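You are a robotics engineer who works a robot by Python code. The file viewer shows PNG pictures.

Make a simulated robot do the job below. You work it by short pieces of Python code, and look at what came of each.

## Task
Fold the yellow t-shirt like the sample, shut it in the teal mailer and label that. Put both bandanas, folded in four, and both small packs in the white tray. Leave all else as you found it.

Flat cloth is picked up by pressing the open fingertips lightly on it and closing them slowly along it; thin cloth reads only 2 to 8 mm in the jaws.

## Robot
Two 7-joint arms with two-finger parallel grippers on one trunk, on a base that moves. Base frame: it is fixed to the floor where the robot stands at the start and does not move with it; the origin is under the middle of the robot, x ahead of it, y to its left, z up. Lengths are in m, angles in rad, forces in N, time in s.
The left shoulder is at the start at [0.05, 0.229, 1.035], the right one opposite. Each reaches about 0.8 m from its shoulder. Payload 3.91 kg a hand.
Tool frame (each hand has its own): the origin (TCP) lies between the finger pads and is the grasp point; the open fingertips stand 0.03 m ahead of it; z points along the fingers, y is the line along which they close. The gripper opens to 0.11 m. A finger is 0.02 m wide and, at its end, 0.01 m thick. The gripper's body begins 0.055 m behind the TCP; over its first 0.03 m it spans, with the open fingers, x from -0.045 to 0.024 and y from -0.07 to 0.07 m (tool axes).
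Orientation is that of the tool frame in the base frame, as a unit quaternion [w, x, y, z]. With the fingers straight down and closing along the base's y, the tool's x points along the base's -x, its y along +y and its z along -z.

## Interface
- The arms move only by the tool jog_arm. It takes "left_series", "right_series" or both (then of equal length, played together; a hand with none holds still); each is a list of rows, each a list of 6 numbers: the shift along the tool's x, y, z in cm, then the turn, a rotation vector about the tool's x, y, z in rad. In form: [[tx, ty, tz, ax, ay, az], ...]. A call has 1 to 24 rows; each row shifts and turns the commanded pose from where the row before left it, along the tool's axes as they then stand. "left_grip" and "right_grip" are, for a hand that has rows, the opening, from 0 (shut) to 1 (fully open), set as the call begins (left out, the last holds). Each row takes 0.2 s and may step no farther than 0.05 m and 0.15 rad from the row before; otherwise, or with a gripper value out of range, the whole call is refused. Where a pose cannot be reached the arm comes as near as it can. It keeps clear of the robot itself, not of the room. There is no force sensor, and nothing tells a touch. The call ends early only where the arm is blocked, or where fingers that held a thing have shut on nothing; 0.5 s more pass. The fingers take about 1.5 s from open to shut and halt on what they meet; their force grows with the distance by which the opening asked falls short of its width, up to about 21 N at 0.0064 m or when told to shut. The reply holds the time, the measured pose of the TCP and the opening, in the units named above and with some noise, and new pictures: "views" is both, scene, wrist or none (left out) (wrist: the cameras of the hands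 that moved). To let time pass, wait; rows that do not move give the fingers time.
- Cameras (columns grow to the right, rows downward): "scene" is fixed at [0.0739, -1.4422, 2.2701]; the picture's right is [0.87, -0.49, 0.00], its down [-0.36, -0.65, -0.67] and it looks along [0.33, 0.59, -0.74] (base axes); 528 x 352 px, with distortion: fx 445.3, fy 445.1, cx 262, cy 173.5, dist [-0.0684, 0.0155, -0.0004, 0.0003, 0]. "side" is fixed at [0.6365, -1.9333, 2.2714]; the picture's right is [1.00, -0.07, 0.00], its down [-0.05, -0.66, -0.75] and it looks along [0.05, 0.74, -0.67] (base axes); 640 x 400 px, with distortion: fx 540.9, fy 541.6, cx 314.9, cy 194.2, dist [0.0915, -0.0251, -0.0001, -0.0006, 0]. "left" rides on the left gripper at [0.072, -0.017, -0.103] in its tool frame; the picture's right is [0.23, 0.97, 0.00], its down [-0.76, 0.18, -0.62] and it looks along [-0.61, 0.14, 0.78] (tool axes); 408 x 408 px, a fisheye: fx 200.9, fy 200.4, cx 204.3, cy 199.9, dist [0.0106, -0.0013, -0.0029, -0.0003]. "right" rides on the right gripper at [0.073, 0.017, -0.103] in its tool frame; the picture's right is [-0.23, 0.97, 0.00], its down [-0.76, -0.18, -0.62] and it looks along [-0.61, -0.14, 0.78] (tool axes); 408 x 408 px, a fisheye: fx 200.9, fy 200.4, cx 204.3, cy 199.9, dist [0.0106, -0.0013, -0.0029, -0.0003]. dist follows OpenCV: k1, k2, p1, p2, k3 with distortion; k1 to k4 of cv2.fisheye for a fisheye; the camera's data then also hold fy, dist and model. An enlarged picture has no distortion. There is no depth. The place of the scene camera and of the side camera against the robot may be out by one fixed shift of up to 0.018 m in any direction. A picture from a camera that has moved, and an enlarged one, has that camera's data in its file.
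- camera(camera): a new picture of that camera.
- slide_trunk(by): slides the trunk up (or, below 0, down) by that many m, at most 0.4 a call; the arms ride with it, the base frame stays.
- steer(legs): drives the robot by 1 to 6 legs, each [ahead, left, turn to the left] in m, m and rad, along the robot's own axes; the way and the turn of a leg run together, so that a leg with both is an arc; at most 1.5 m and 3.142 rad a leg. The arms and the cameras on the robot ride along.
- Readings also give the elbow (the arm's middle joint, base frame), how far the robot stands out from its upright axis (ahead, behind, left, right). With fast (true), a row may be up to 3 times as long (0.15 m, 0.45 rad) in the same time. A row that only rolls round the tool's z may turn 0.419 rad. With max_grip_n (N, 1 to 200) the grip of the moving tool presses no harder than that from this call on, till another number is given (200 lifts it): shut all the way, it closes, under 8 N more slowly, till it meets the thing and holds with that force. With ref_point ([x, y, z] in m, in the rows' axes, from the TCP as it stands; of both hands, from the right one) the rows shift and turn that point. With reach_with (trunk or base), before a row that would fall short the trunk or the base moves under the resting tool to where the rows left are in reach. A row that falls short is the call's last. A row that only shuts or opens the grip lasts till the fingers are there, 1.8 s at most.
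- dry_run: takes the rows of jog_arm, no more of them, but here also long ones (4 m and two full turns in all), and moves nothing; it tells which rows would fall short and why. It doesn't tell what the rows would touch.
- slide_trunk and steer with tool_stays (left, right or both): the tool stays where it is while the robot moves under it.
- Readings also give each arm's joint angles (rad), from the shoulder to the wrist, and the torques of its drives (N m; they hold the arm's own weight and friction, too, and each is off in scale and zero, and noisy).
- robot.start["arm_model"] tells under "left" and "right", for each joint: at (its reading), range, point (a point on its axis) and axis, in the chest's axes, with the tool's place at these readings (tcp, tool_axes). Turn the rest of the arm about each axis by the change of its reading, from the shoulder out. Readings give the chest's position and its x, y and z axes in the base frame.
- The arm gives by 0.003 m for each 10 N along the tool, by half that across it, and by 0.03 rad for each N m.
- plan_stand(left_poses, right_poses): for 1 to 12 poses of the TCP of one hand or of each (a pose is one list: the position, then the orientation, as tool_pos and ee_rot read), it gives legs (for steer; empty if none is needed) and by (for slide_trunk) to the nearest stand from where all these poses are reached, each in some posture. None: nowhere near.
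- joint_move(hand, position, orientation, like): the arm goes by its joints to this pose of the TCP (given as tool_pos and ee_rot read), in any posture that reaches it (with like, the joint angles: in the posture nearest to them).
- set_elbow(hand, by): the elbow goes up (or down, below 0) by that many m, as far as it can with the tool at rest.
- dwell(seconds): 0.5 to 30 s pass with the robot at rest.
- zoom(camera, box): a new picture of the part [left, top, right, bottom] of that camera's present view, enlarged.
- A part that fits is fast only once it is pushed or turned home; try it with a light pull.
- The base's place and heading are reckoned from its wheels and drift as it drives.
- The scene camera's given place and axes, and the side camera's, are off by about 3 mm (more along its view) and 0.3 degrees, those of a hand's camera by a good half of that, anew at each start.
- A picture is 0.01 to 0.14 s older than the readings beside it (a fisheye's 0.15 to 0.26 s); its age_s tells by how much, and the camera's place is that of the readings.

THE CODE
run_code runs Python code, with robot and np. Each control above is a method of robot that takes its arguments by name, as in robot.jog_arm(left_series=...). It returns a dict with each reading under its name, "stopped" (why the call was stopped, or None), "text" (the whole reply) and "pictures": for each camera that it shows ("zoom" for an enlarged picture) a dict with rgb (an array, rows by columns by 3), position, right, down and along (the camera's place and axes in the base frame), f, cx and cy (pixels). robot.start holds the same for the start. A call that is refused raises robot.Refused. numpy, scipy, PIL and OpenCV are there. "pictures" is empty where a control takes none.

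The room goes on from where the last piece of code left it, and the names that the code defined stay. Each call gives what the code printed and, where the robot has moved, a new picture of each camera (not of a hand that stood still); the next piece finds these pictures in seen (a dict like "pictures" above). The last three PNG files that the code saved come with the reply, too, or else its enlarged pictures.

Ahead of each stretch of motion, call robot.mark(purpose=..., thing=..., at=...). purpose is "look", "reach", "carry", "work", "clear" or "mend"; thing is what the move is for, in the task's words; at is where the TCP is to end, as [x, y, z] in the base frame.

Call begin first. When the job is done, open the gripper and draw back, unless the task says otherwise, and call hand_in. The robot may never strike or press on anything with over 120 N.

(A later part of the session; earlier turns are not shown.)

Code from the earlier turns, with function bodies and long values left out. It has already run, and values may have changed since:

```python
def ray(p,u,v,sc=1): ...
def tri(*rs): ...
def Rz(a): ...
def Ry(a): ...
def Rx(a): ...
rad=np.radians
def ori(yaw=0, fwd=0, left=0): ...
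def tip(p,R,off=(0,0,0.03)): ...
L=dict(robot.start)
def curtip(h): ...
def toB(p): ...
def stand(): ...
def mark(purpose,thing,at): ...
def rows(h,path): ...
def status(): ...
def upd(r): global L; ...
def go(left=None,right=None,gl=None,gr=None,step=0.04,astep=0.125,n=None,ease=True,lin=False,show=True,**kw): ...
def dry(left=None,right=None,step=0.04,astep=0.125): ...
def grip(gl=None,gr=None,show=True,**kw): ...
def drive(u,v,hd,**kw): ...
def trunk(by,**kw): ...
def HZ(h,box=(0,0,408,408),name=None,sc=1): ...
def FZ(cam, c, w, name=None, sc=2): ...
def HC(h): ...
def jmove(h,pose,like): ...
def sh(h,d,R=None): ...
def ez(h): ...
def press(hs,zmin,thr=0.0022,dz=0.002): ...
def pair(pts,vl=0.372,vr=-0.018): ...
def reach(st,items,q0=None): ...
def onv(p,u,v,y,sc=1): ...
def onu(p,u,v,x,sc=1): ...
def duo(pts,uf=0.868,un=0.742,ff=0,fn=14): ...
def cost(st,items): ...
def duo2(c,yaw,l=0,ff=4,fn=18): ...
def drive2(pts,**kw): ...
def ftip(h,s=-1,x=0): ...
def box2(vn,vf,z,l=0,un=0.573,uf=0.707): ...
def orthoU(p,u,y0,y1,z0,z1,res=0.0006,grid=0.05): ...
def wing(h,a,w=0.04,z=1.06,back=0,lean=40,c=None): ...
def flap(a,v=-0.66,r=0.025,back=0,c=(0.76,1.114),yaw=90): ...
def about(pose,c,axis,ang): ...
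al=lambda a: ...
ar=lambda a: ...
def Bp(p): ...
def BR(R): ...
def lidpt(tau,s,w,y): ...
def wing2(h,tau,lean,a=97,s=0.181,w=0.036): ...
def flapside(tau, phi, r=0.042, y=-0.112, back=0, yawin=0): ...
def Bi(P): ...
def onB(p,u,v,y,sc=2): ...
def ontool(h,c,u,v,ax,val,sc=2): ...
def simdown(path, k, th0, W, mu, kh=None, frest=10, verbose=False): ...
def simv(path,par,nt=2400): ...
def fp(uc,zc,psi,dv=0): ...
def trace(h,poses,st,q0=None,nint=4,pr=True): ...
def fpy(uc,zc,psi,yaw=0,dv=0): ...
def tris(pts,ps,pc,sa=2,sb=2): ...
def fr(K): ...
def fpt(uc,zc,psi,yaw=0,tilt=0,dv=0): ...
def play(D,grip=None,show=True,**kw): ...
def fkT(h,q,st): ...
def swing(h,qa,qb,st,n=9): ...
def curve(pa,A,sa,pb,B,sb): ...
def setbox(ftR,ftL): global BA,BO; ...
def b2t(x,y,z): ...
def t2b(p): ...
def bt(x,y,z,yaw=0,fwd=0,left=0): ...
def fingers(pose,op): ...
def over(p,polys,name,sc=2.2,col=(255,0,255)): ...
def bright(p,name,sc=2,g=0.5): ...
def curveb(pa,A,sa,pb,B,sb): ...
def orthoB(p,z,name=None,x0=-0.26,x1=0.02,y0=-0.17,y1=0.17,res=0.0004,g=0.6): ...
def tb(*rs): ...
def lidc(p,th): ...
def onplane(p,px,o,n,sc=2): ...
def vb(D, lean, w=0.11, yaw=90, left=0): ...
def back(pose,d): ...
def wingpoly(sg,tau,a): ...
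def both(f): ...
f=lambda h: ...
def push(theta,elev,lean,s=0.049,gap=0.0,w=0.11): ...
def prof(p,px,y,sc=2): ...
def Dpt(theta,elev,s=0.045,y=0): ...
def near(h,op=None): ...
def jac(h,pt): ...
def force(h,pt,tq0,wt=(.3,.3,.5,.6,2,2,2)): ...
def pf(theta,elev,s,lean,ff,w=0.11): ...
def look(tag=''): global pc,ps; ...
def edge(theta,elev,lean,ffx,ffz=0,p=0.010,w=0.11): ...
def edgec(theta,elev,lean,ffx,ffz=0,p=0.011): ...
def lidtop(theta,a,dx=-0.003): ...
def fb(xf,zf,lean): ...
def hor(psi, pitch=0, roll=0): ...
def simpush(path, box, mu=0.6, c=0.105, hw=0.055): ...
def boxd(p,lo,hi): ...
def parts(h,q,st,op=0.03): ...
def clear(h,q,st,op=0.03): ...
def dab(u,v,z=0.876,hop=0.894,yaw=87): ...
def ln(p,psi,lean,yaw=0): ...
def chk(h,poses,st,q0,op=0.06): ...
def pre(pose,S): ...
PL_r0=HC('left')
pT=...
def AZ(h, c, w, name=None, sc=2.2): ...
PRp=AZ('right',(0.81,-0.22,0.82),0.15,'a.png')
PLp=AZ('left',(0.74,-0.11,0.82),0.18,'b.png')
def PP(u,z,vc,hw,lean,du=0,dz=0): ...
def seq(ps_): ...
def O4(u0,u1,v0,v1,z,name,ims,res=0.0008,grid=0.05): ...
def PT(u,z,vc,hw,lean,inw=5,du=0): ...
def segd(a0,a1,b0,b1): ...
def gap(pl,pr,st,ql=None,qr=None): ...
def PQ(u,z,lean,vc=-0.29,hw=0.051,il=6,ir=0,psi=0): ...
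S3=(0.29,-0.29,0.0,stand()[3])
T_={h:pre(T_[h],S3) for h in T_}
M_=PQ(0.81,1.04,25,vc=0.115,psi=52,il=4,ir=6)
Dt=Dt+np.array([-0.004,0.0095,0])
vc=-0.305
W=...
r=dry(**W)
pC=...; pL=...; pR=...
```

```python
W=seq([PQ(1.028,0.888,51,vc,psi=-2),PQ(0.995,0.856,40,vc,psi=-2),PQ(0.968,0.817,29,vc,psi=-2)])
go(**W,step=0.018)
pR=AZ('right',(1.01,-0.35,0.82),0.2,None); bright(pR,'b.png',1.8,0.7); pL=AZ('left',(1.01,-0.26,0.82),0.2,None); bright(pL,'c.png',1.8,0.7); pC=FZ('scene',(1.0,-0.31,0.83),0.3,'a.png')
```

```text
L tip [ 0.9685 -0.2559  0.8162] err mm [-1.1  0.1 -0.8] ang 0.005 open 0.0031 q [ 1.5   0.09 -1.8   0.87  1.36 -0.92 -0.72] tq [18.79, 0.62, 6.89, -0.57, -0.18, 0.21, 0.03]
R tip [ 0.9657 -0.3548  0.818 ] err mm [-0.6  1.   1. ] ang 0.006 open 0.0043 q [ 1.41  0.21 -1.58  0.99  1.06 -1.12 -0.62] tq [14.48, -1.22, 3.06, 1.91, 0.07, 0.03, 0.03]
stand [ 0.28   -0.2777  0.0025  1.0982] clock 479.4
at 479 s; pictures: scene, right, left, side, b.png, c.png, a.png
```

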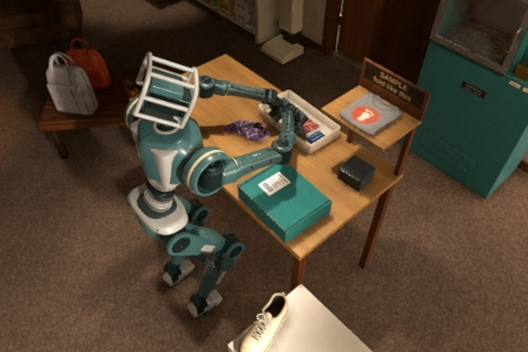

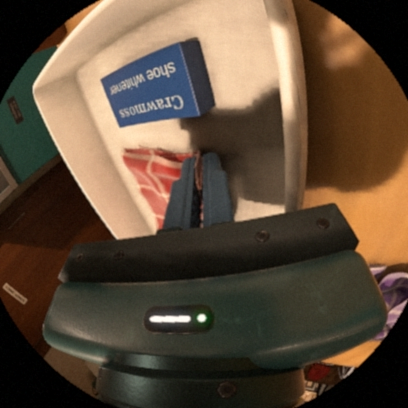

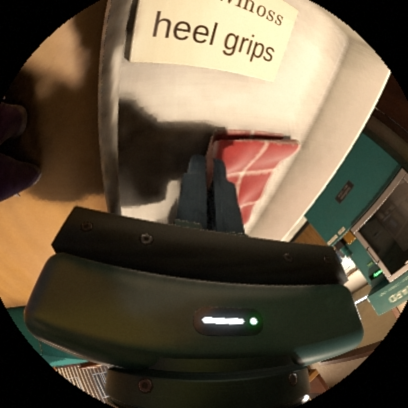

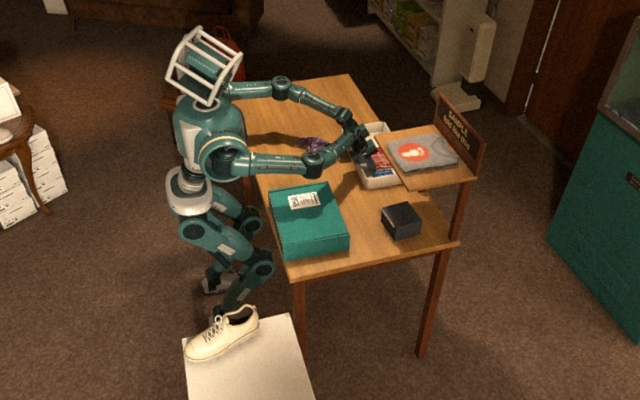

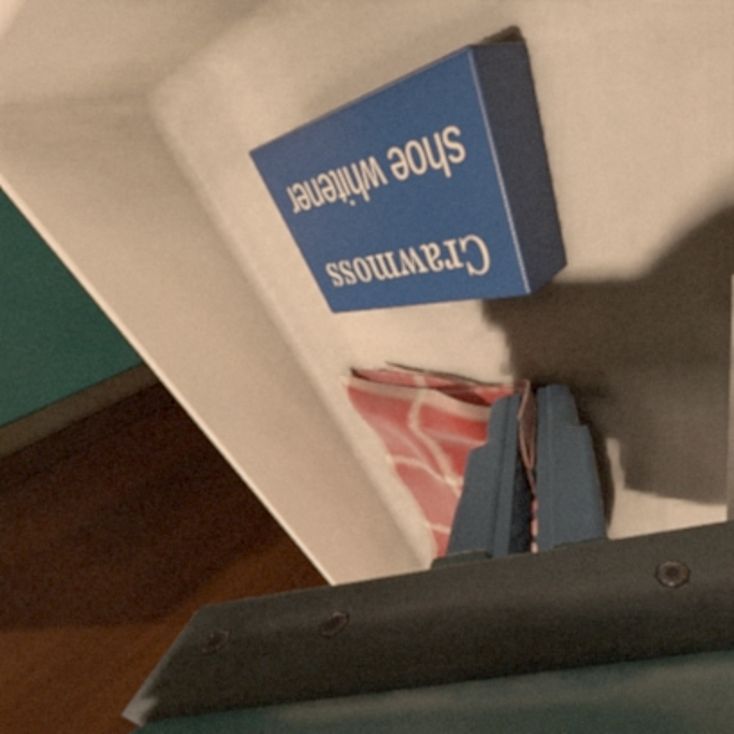

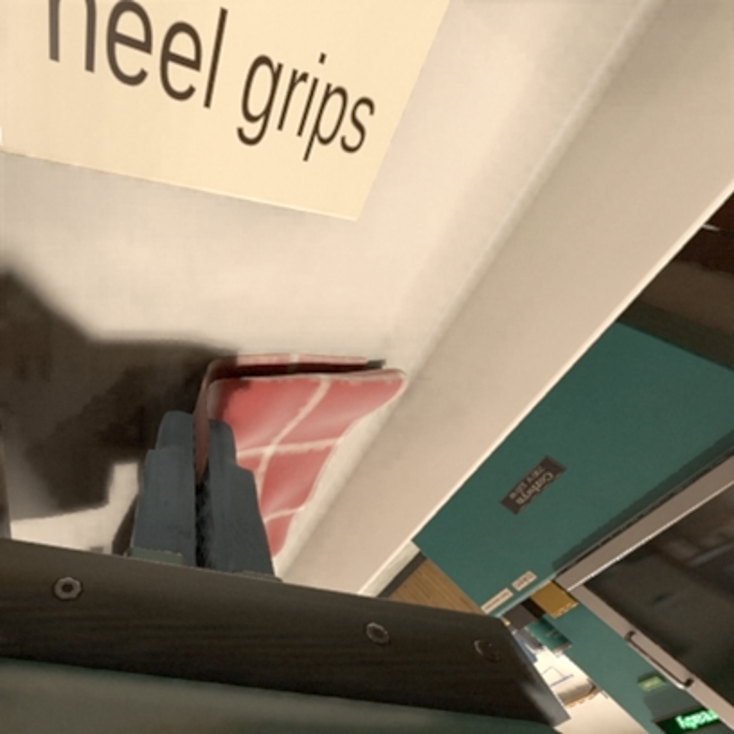

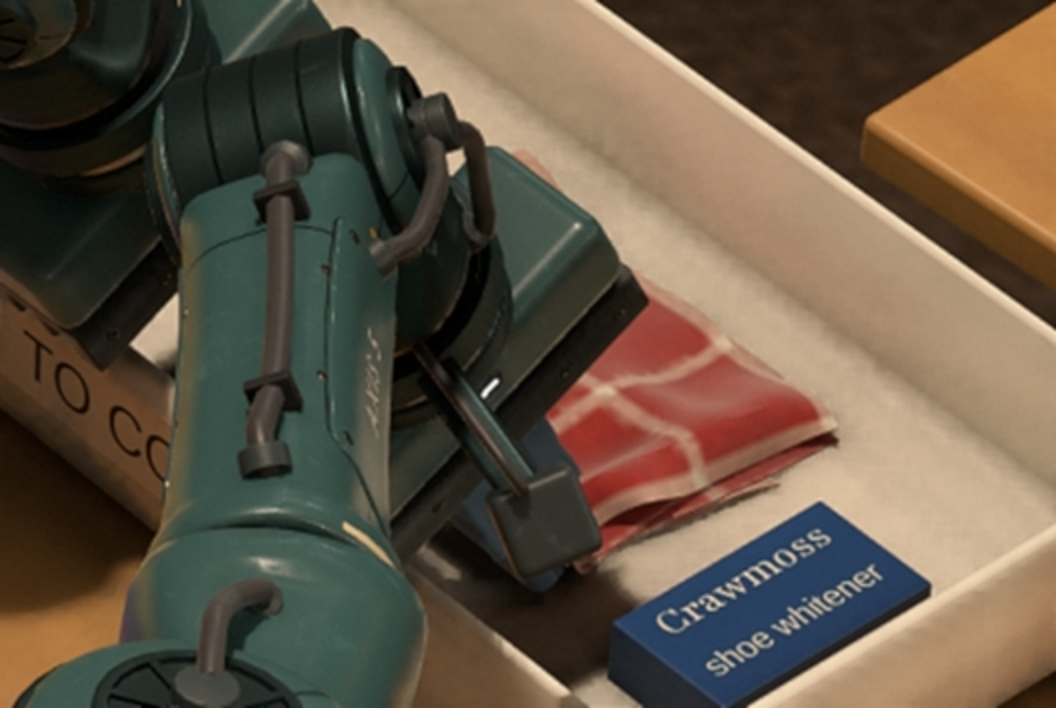

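```python
mark('clear','red bandana',(0.88,-0.36,0.93))
grip(0.018,0.018,show=False)
W=seq([PQ(0.953,0.836,31,vc,psi=-2),PQ(0.927,0.868,31,vc,psi=-2),PQ(0.895,0.905,28,vc,0.06,psi=-2)])
go(**W,step=0.02)
pR=AZ('right',(0.99,-0.33,0.82),0.22,None); bright(pR,'b.png',1.8,0.7); pL=AZ('left',(0.99,-0.28,0.82),0.22,None); bright(pL,'c.png',1.8,0.7); pC=FZ('scene',(1.0,-0.31,0.83),0.3,'a.png')
```

```text
L tip [ 0.8963 -0.2463  0.9044] err mm [-0.7  0.8 -0.7] ang 0.003 open 0.018 q [ 1.73  0.31 -1.79  1.39  1.35 -1.1  -0.45] tq [17.13, 0.13, 9.23, -1.8, -0.18, 0.18, -0.04]
R tip [ 0.8929 -0.3647  0.9044] err mm [ 0.   0.2 -0.6] ang 0.003 open 0.0183 q [ 1.58  0.42 -1.58  1.47  1.14 -1.35 -0.43] tq [14.78, -1.46, 5.17, 0.75, -0.32, 0.15, -0.03]
stand [ 0.28   -0.2777  0.0025  1.0948] clock 481.8
at 482 s; pictures: scene, right, left, side, b.png, c.png, a.png
```

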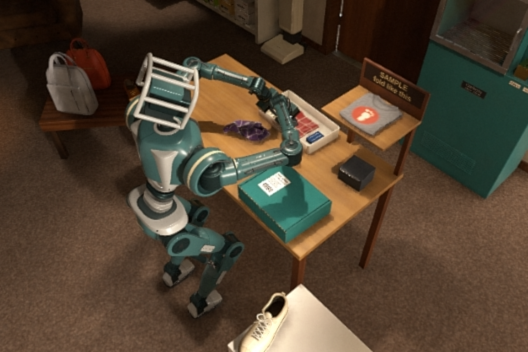

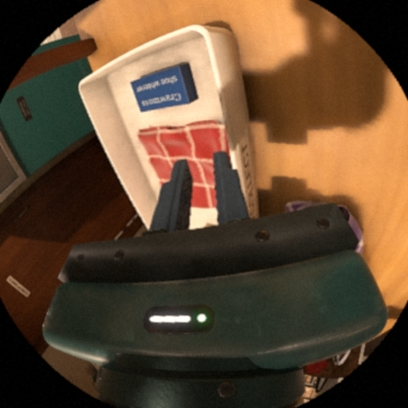

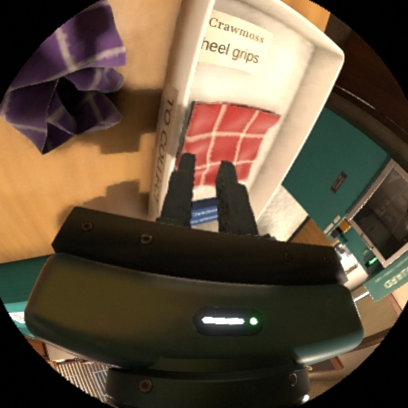

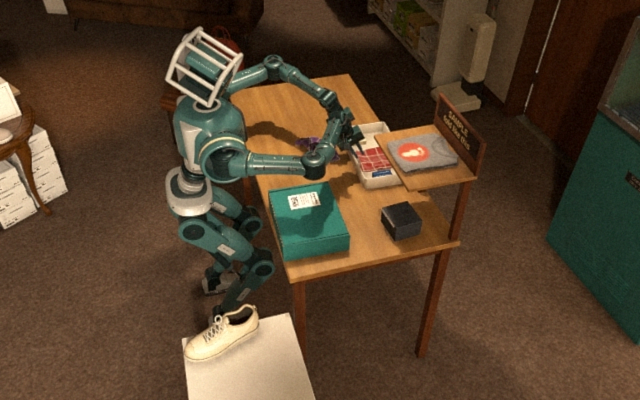

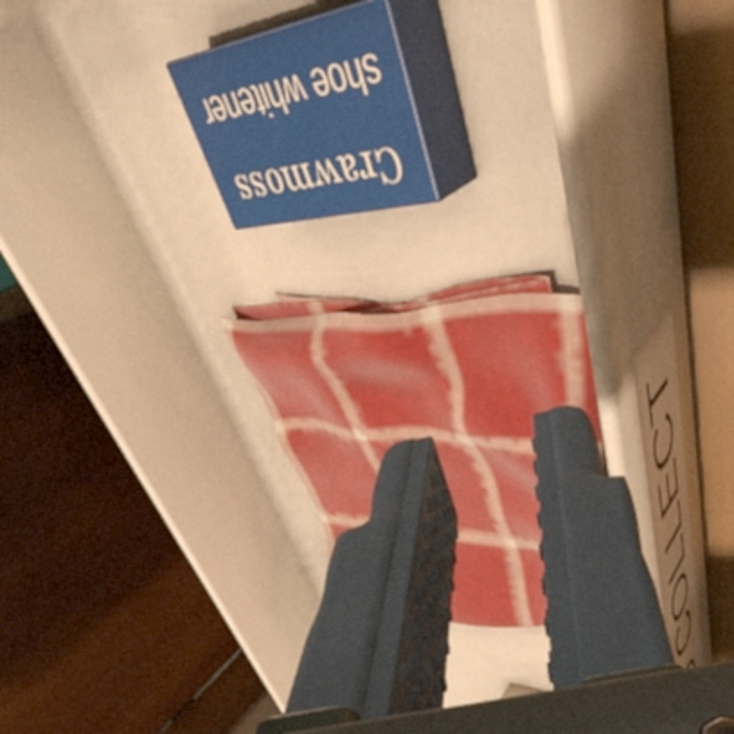

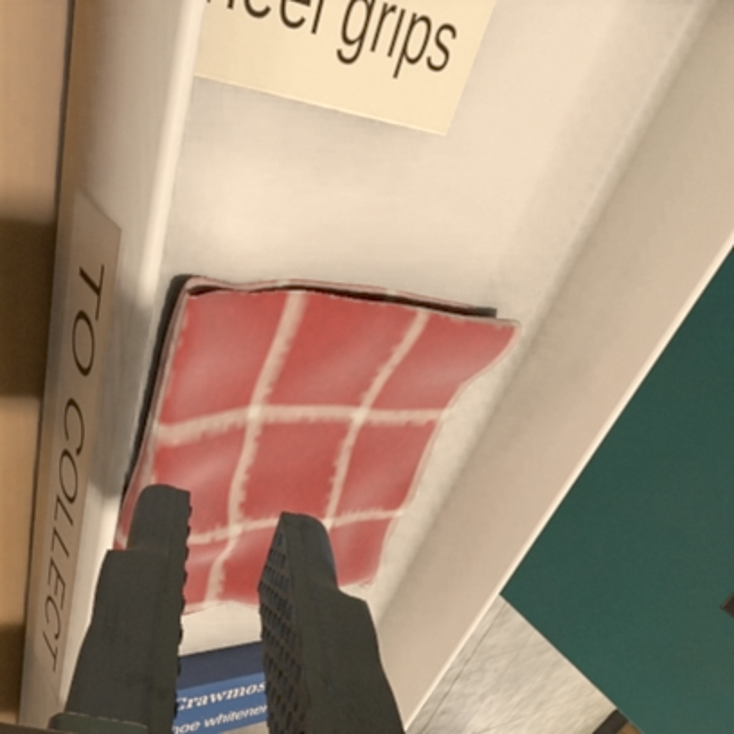

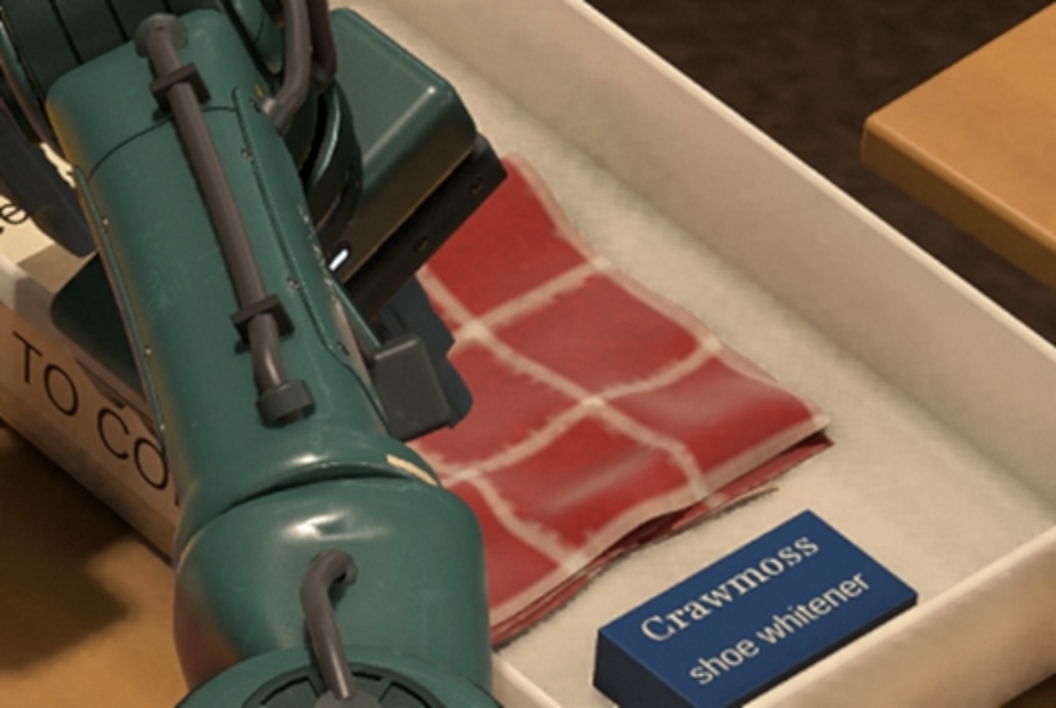

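```python
PLq0=AZ('left',(0.83,-0.20,0.82),0.15,None)
WL=[tip((0.80,-0.15,0.915),ori(-85,12)),tip((0.70,-0.075,0.885),ori(-75))]; WR=[tip((0.86,-0.33,0.91),ori(95,14)),tip((0.825,-0.29,0.885),ori(100,6))]
r=dry(left=WL,right=WR)
if 'short' not in r['text']:
    mark('reach','purple bandana',WR[-1][0])
    go(left=WL,right=WR,gl=0.07,gr=0.07)
    PRq1=AZ('right',(0.83,-0.235,0.815),0.12,None); bright(PRq1,'a.png',2.2,0.7); PLq1=AZ('left',(0.71,-0.10,0.815),0.13,None); bright(PLq1,'b.png',2.2,0.7); bright(PLq0,'c.png',2.2,0.6)
```

```text
rows 8 every row is in reach
L tip [ 0.6995 -0.0746  0.884 ] err mm [-0.5  0.4 -1. ] ang 0.003 open 0.0704 q [ 1.82  0.87 -1.84  1.97  1.69 -1.44 -0.24] tq [12.08, -1.09, 9.26, -0.85, 0.13, 0.01, 0.0]
R tip [ 0.8243 -0.2896  0.8847] err mm [-0.8  0.3 -0.3] ang 0.004 open 0.0704 q [ 1.56  0.19 -1.52  1.27  1.45 -1.56 -0.67] tq [15.32, -0.78, 4.78, 1.37, -0.05, 0.05, 0.04]
stand [ 0.28   -0.2777  0.0025  1.095 ] clock 484.0
at 484 s; pictures: scene, right, left, side, a.png, b.png, c.png
```

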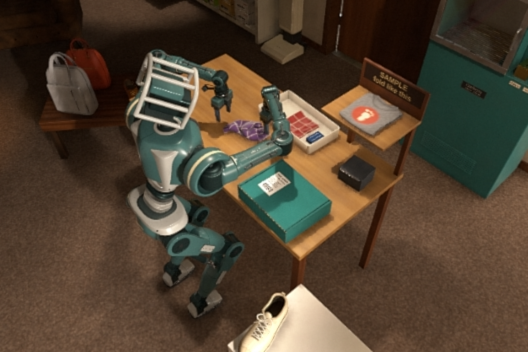

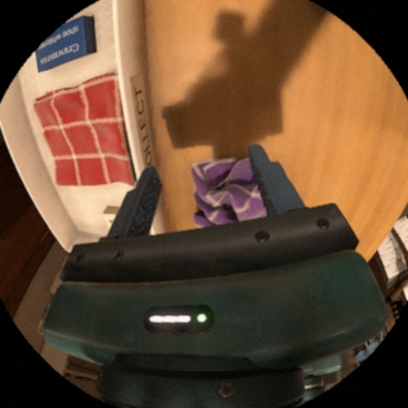

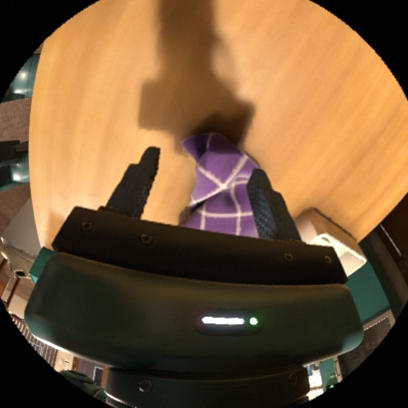

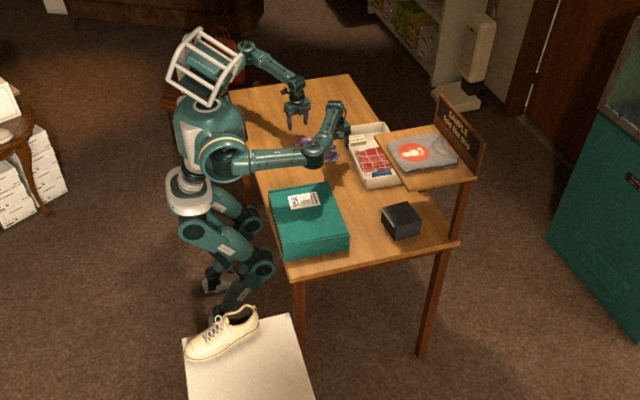

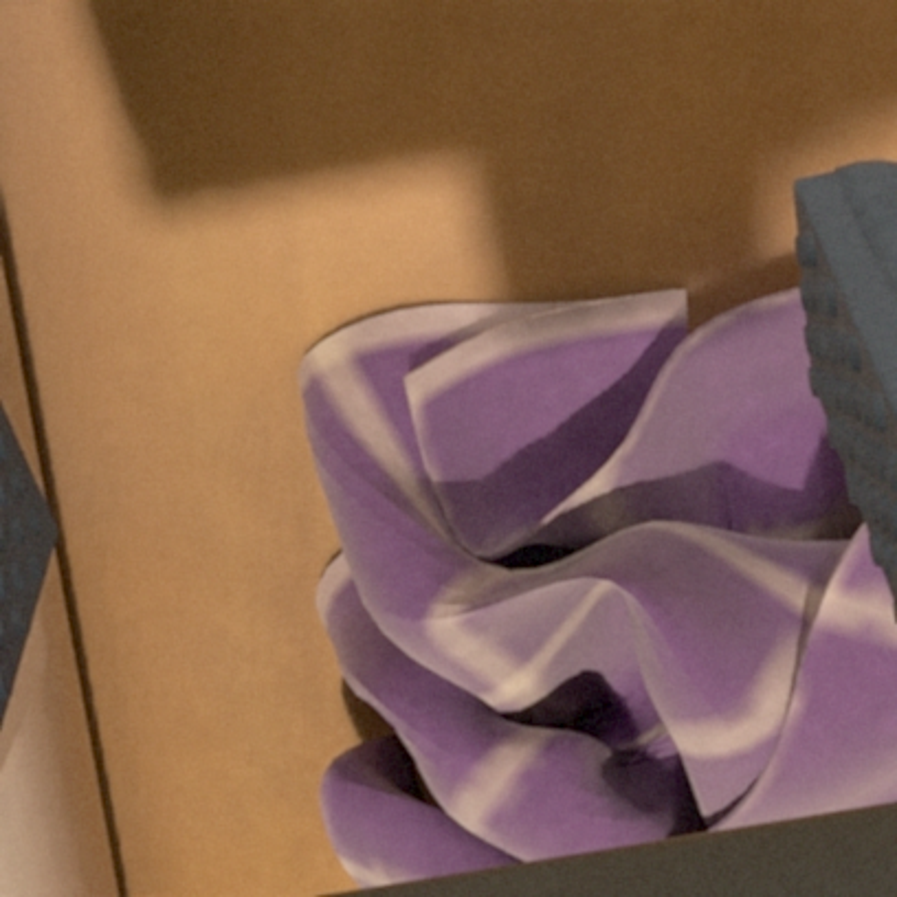

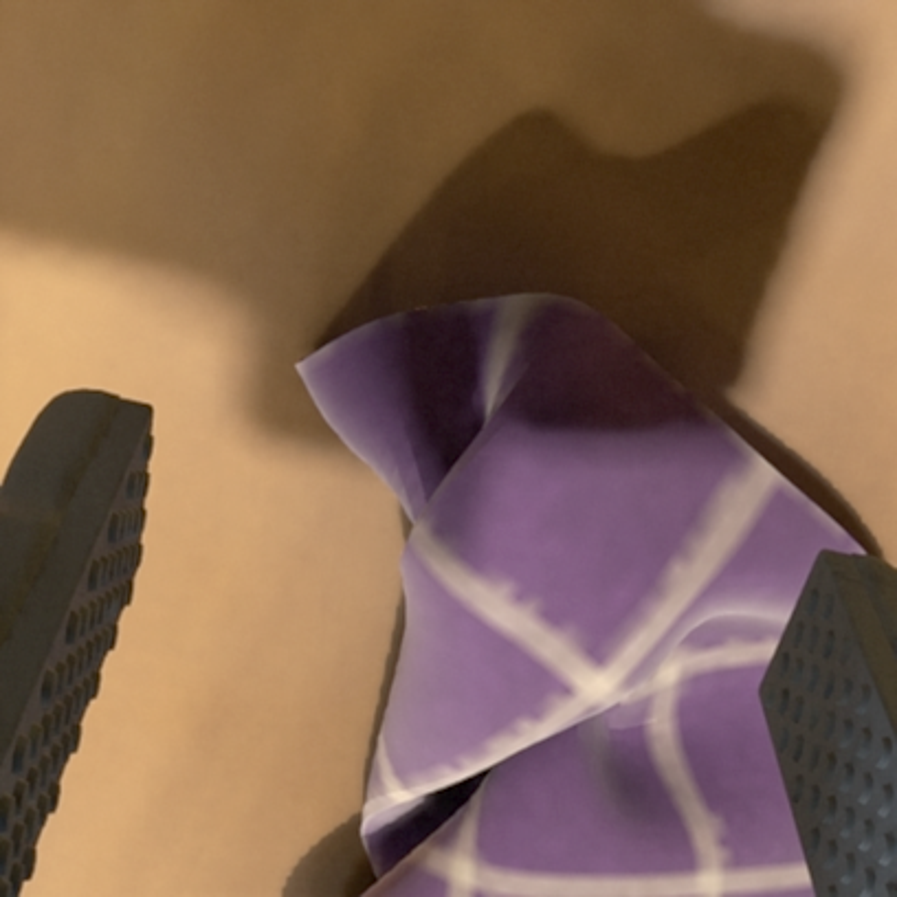

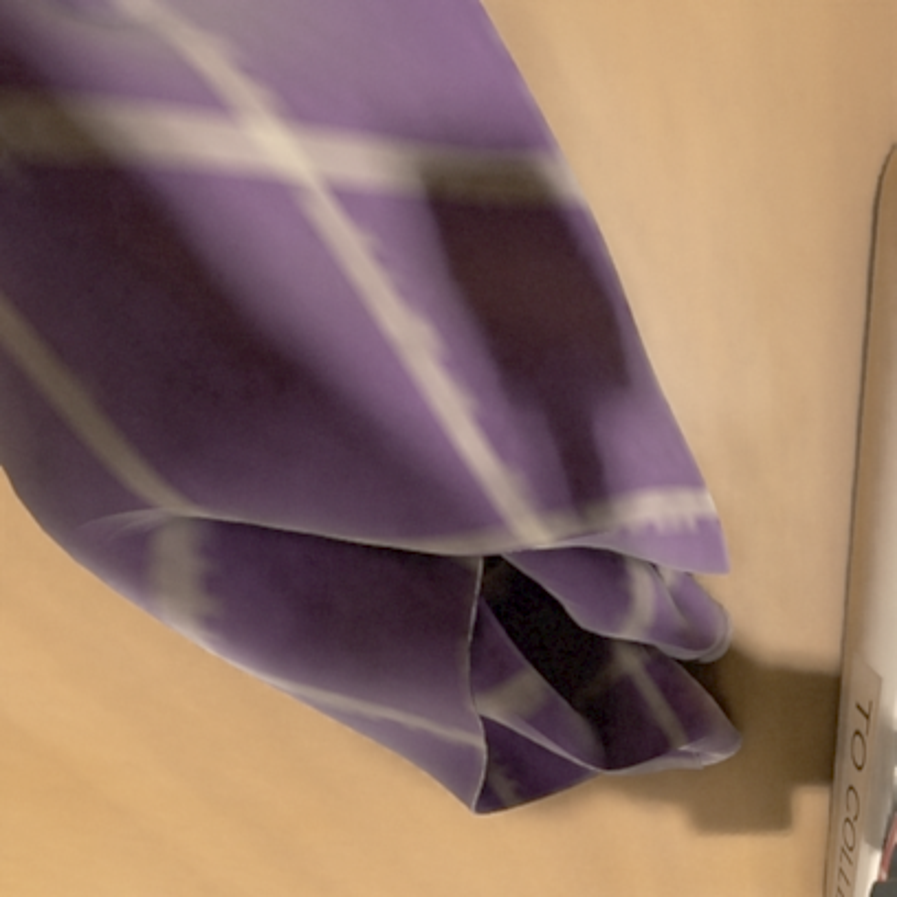

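```python
pC=FZ('scene',(0.70,-0.10,0.81),0.12,None); bright(pC,'a.png',2,0.7); pS=FZ('side',(0.70,-0.10,0.81),0.12,None); bright(pS,'b.png',2,0.7)
bright(PL_r0,'c.png',2.2,0.7)
print('P',tri(ray(PRq1,408,378,2.2),ray(PRp,250,355,2.2)),'hairpin',tri(ray(PRq1,685,292,2.2),ray(PRp,437,212,2.2)))
print('Qtip',tri(ray(PLq1,297,365,2.2),ray(PLp,201,316,2.2)))
```

```text
P (array([ 0.8339, -0.2516,  0.8193]), np.float64(0.0001)) hairpin (array([ 0.7973, -0.2568,  0.8047]), np.float64(0.0001))
Qtip (array([ 0.6784, -0.084 ,  0.8371]), np.float64(0.0003))
at 484 s; pictures: a.png, b.png, c.png
```

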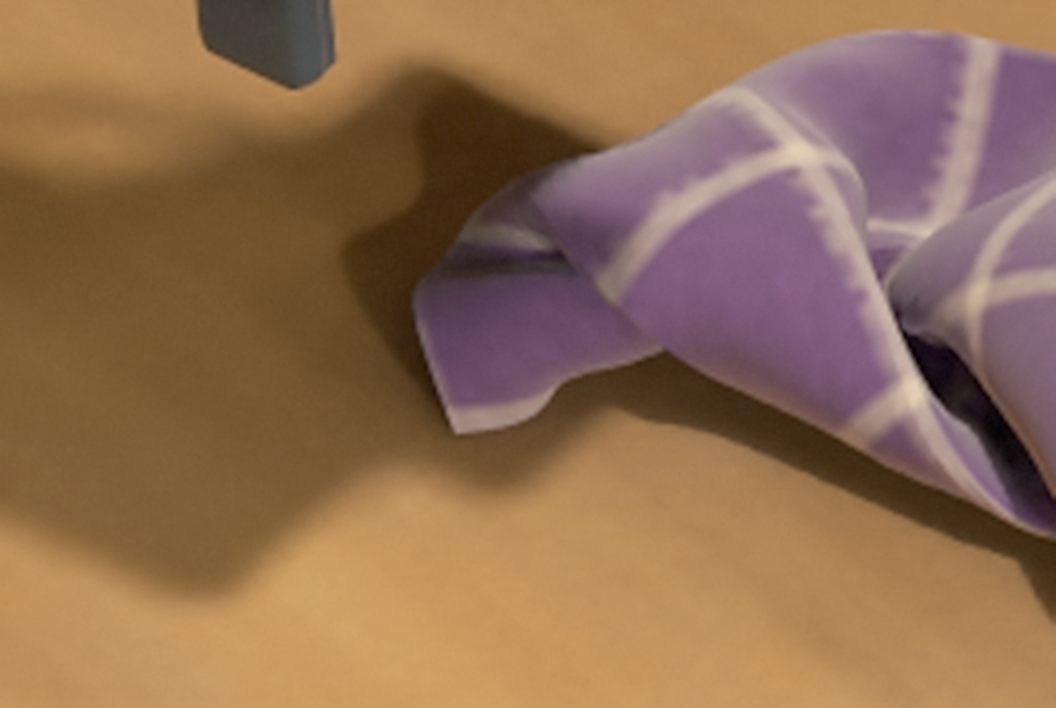

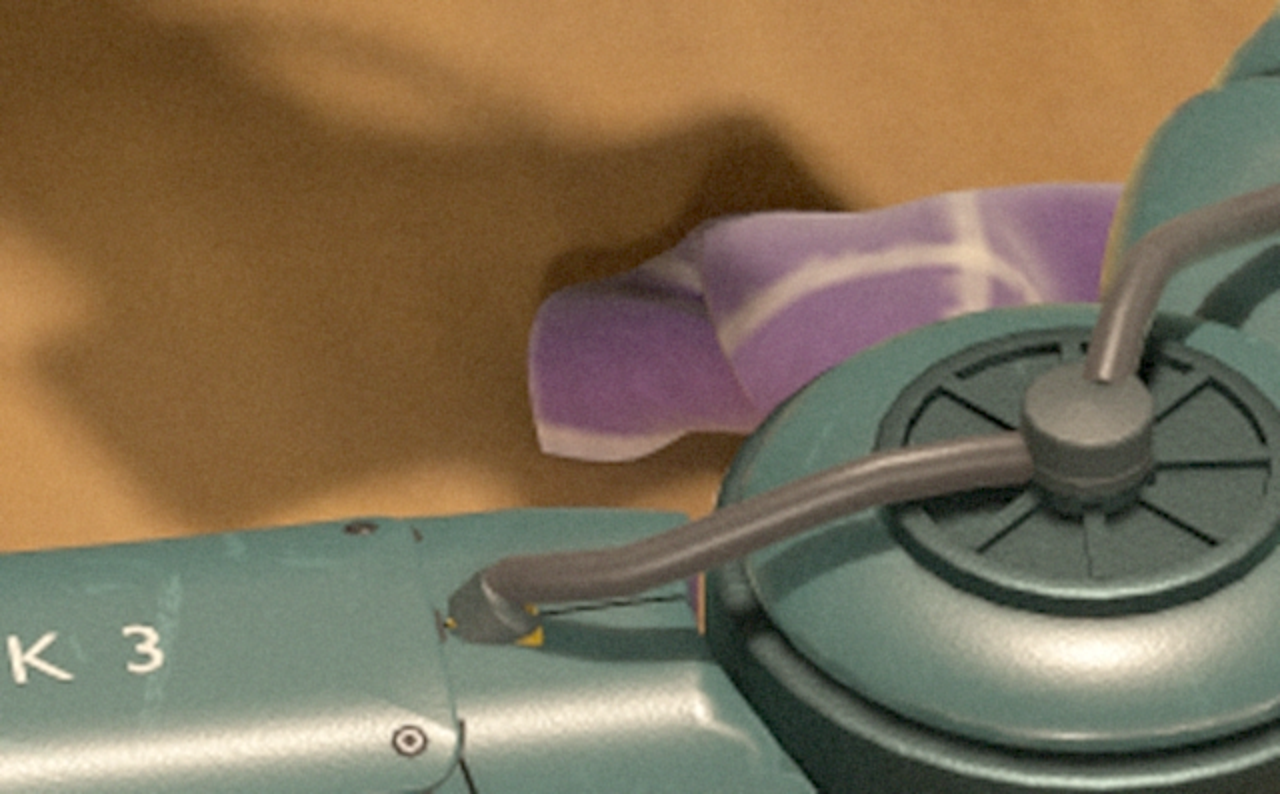

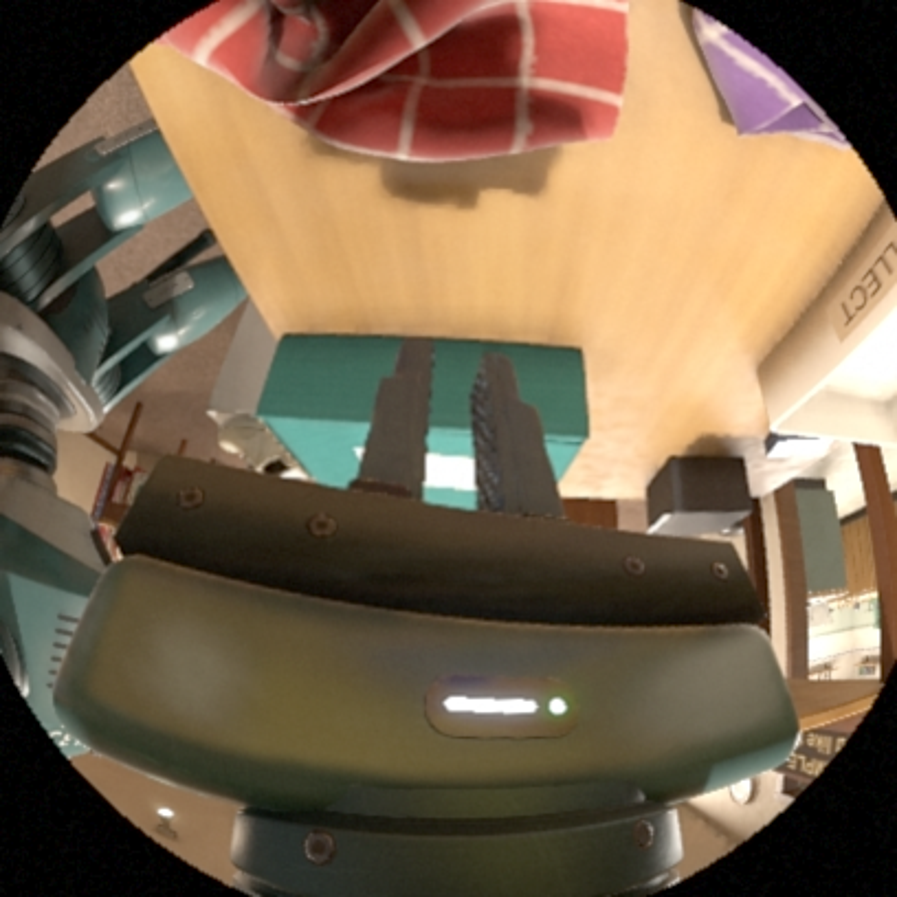

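```python
KQ=tris({'Q':((545,452),(457,432)),'w':((675,437),(552,398)),'top':((537,312),(417,290)),'cross':((725,345),(610,297)),'x':((975,255),(800,152))},pS,pC)
print('l1 far',tri(ray(PLq1,522,298,2.2),ray(PLp,365,256,2.2)),'l1 in',tri(ray(PLq1,490,410,2.2),ray(PLp,343,335,2.2)),'cross',tri(ray(PLq1,420,535,2.2),ray(PLp,292,432,2.2)))
O4(0.64,0.78,-0.16,-0.03,0.825,'a.png',[PLq1,PLp],res=0.00025,grid=0.02)
```

```text
Q [ 0.6853 -0.0994  0.8021] 0.0002
w [ 0.7043 -0.0998  0.7999] 0.0014
top [ 0.6887 -0.0862  0.8192] 0.0014
cross [ 0.7102 -0.1091  0.8229] 0.0004
x [ 0.747  -0.1119  0.8336] 0.0003
l1 far (array([ 0.6982, -0.0584,  0.85  ]), np.float64(0.0001)) l1 in (array([ 0.7015, -0.0726,  0.8499]), np.float64(0.0)) cross (array([ 0.7031, -0.0956,  0.8442]), np.float64(0.0001))
at 484 s; pictures: a.png
```

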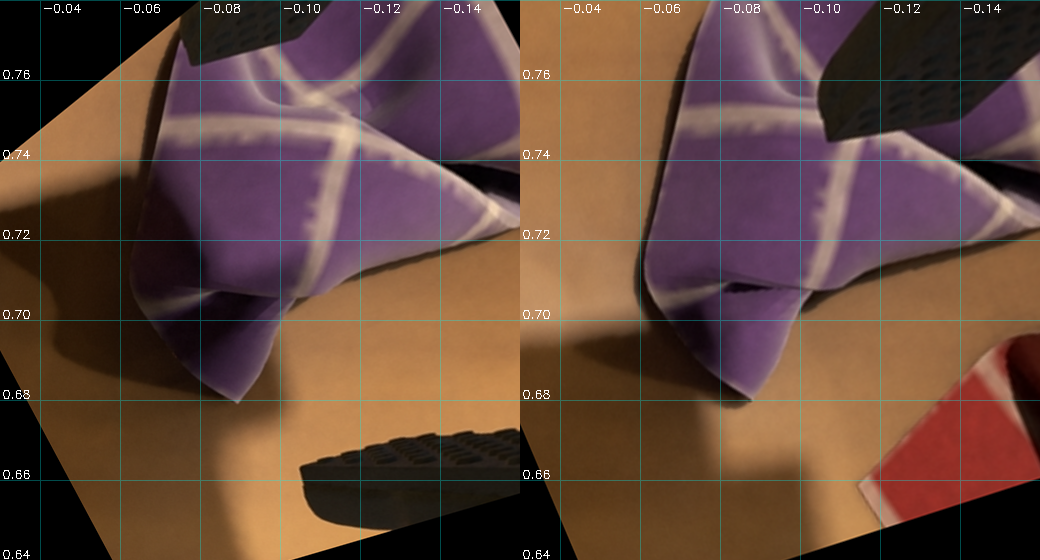

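```python
gQ=np.array([0.6895,-0.086,0.801])
WL=[tip((0.693,-0.083,0.87),ori(-35)),tip((gQ[0],gQ[1],0.848),ori(0))]
mark('reach','purple bandana',gQ+np.array([0,0,0.03]))
go(left=WL,gl=0.042,show=False)
PLq2=AZ('left',(0.695,-0.087,0.812),0.1,None); q_=dict(PLq2); q_['rgb']=(255*(PLq2['rgb']/255.)**0.6).astype(np.uint8)
over(q_,fingers(tip(gQ,ori(0)),0.042),'a.png'); status()
```

```text
L tip [ 0.689  -0.085   0.8468] err mm [-0.4  0.9 -1.2] ang 0.007 open 0.0425 q [ 1.77  0.84 -1.91  2.    1.62 -1.35  1.13] tq [12.41, -1.64, 8.84, -0.57, 0.04, -0.11, 0.11]
R tip [ 0.8243 -0.2897  0.8848] err mm [-0.7  0.2 -0.2] ang 0.004 open 0.0704 q [ 1.56  0.19 -1.52  1.27  1.45 -1.56 -0.67] tq [15.05, -1.0, 4.68, 1.22, -0.07, 0.03, 0.03]
stand [ 0.28   -0.2777  0.0025  1.0957] clock 486.8
at 487 s; pictures: scene, left, side, a.png
```

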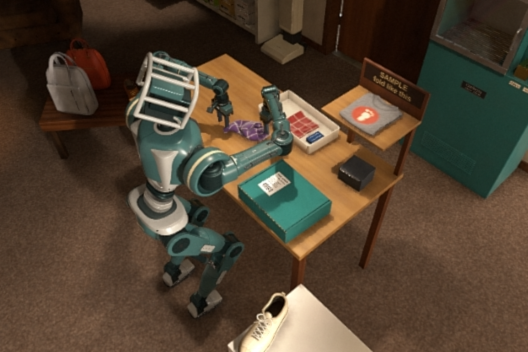

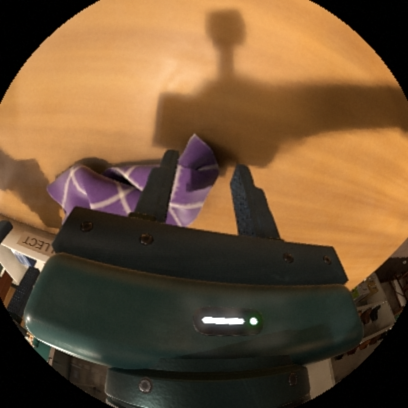

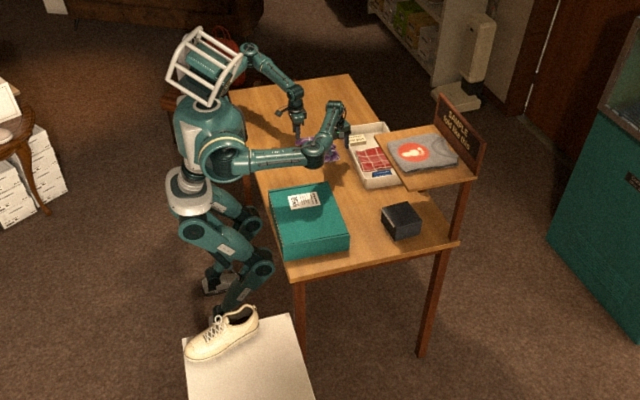

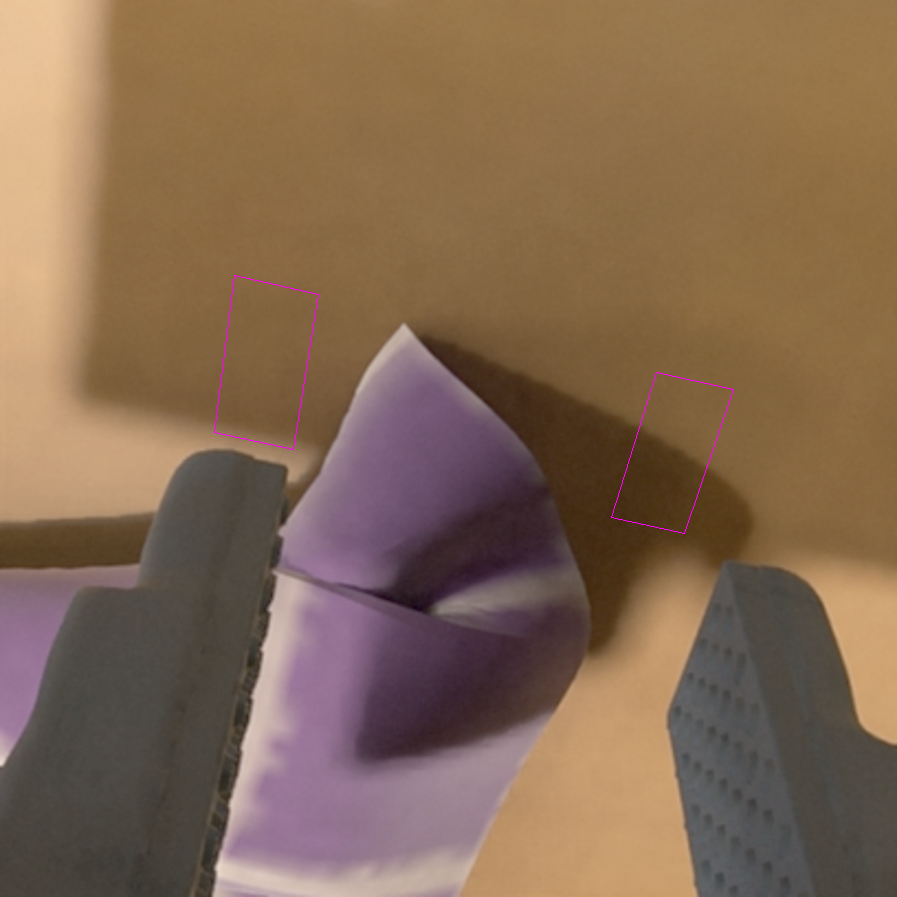

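```python
print('cross',tri(ray(PLq1,420,535,2.2),ray(PLq2,290,572,2.2)),'l1',tri(ray(PLq1,490,410,2.2),ray(PLq2,435,608,2.2)),'Q',tri(ray(PLq2,403,325,2.2),ray(pC,457,432,2)))
gQ=np.array([0.691,-0.0875,0.8005])
go(left=[tip(gQ,ori(0))],step=0.018,show=False)
grip(gl=0,max_grip_n=7.5,show=False); print(L['left_opening'])
p=AZ('left',(0.695,-0.087,0.812),0.08,None); bright(p,'a.png',1.6,0.6)
```

```text
cross (array([ 0.7065, -0.1053,  0.8224]), np.float64(0.0016)) l1 (array([ 0.7094, -0.0859,  0.8156]), np.float64(0.0003)) Q (array([ 0.684 , -0.0971,  0.7993]), np.float64(0.0026))
0.0022
at 492 s; pictures: scene, left, side, a.png
```

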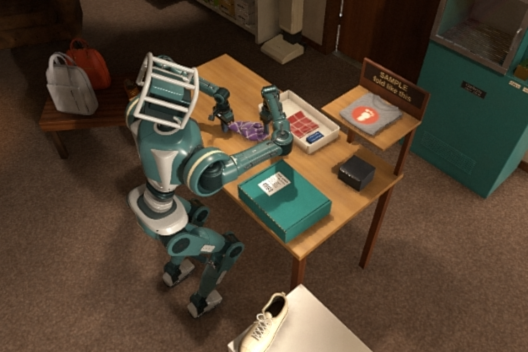

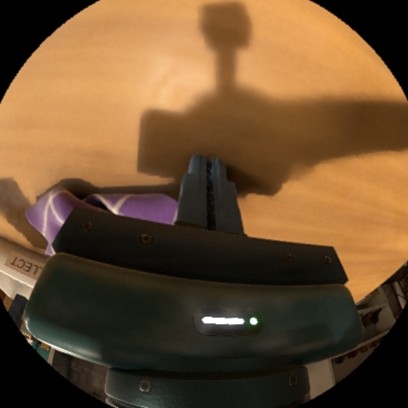

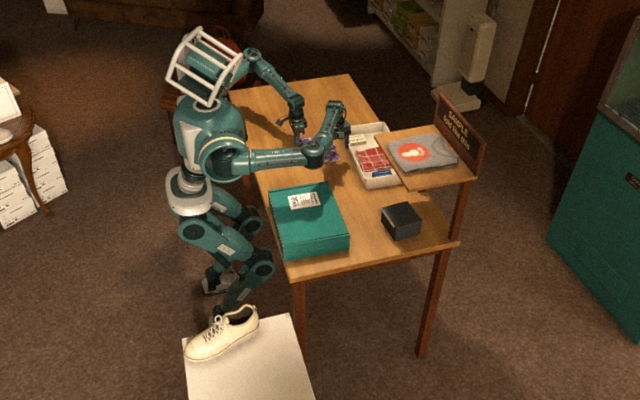

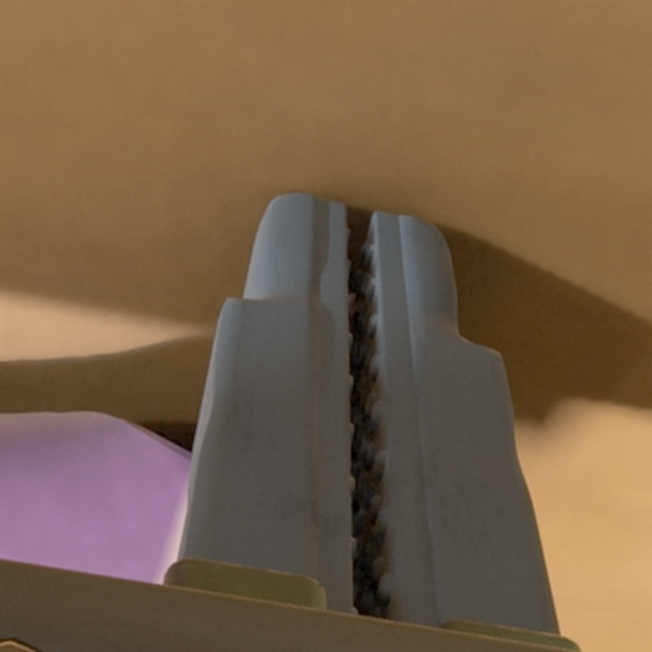

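```python
mark('work','purple bandana',(0.72,-0.09,1.27))
trunk(0.13)
def side(p,inc,psi=0,lean=0): return tip(p,Rz(rad(psi))@Ry(-rad(lean))@Rx(rad(inc))@ori(90))
WL=[tip((0.70,-0.09,1.05),ori(-35,10)),tip((0.725,-0.09,1.17),ori(-70,30)),tip((0.745,-0.09,1.25),ori(-90,48))]
WR=[side((0.79,-0.32,1.015),20,5),side((0.75,-0.31,1.0),45),side((0.73,-0.29,0.99),62)]
st=stand(); trace('left',WL,st); trace('right',WR,st)
r=dry(left=WL,right=WR)
if 'short' not in r['text']:
    go(left=WL,right=WR,gl=0,gr=0.05,max_grip_n=200)
    pR=AZ('right',(0.745,-0.09,1.02),0.4,None); bright(pR,'a.png',2.2,0.65); pS=FZ('side',(0.745,-0.09,1.02),0.55,None); bright(pS,'b.png',2,0.7); pC=FZ('scene',(0.745,-0.09,1.02),0.5,None); bright(pC,'c.png',2,0.7)
```

```text
[ 0.7  -0.09  1.05] [ 1.93  0.88 -1.84  2.1   1.61 -1.4   0.59] 0.0000 elb [0.53 0.18 1.29]
    [ 0.725 -0.09   1.17 ] [ 2.15  0.92 -1.72  2.17  1.54 -1.47  0.03] 0.0000 elb [0.5  0.19 1.33]
    [ 0.745 -0.09   1.25 ] [ 2.26  0.94 -1.67  2.21  1.37 -1.45 -0.28] 0.0000 elb [0.48 0.19 1.35]
    [ 0.79  -0.32   1.015] [ 1.43  0.48 -1.37  1.47  1.65 -1.42 -0.68] 0.0000 elb [ 0.61 -0.63  1.19]
    [ 0.75 -0.31  1.  ] [ 1.15  0.72 -1.22  1.73  1.77 -1.06 -0.74] 0.0000 elb [ 0.56 -0.7   1.13]
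    [ 0.73 -0.29  0.99] [ 0.91  0.75 -1.11  1.76  1.94 -0.86 -0.99] 0.0000 elb [ 0.53 -0.7   1.08]
rows 16 every row is in reach
L tip [ 0.7441 -0.0889  1.2513] err mm [-1.1  1.2  1.1] ang 0.009 open 0.0025 q [ 2.26  0.95 -1.66  2.23  1.36 -1.45 -0.27] tq [9.37, -4.1, 8.25, -3.06, -0.6, 0.2, 0.12]
R tip [ 0.7288 -0.29    0.9907] err mm [-1.1 -0.   0.7] ang 0.005 open 0.0505 q [ 0.91  0.76 -1.11  1.76  1.94 -0.86 -0.99] tq [11.46, 1.5, 5.36, 3.53, 0.68, 0.58, 0.02]
stand [ 0.28   -0.2777  0.0025  1.2254] clock 497.9
at 500 s; pictures: scene, right, left, side, a.png, b.png, c.png
```

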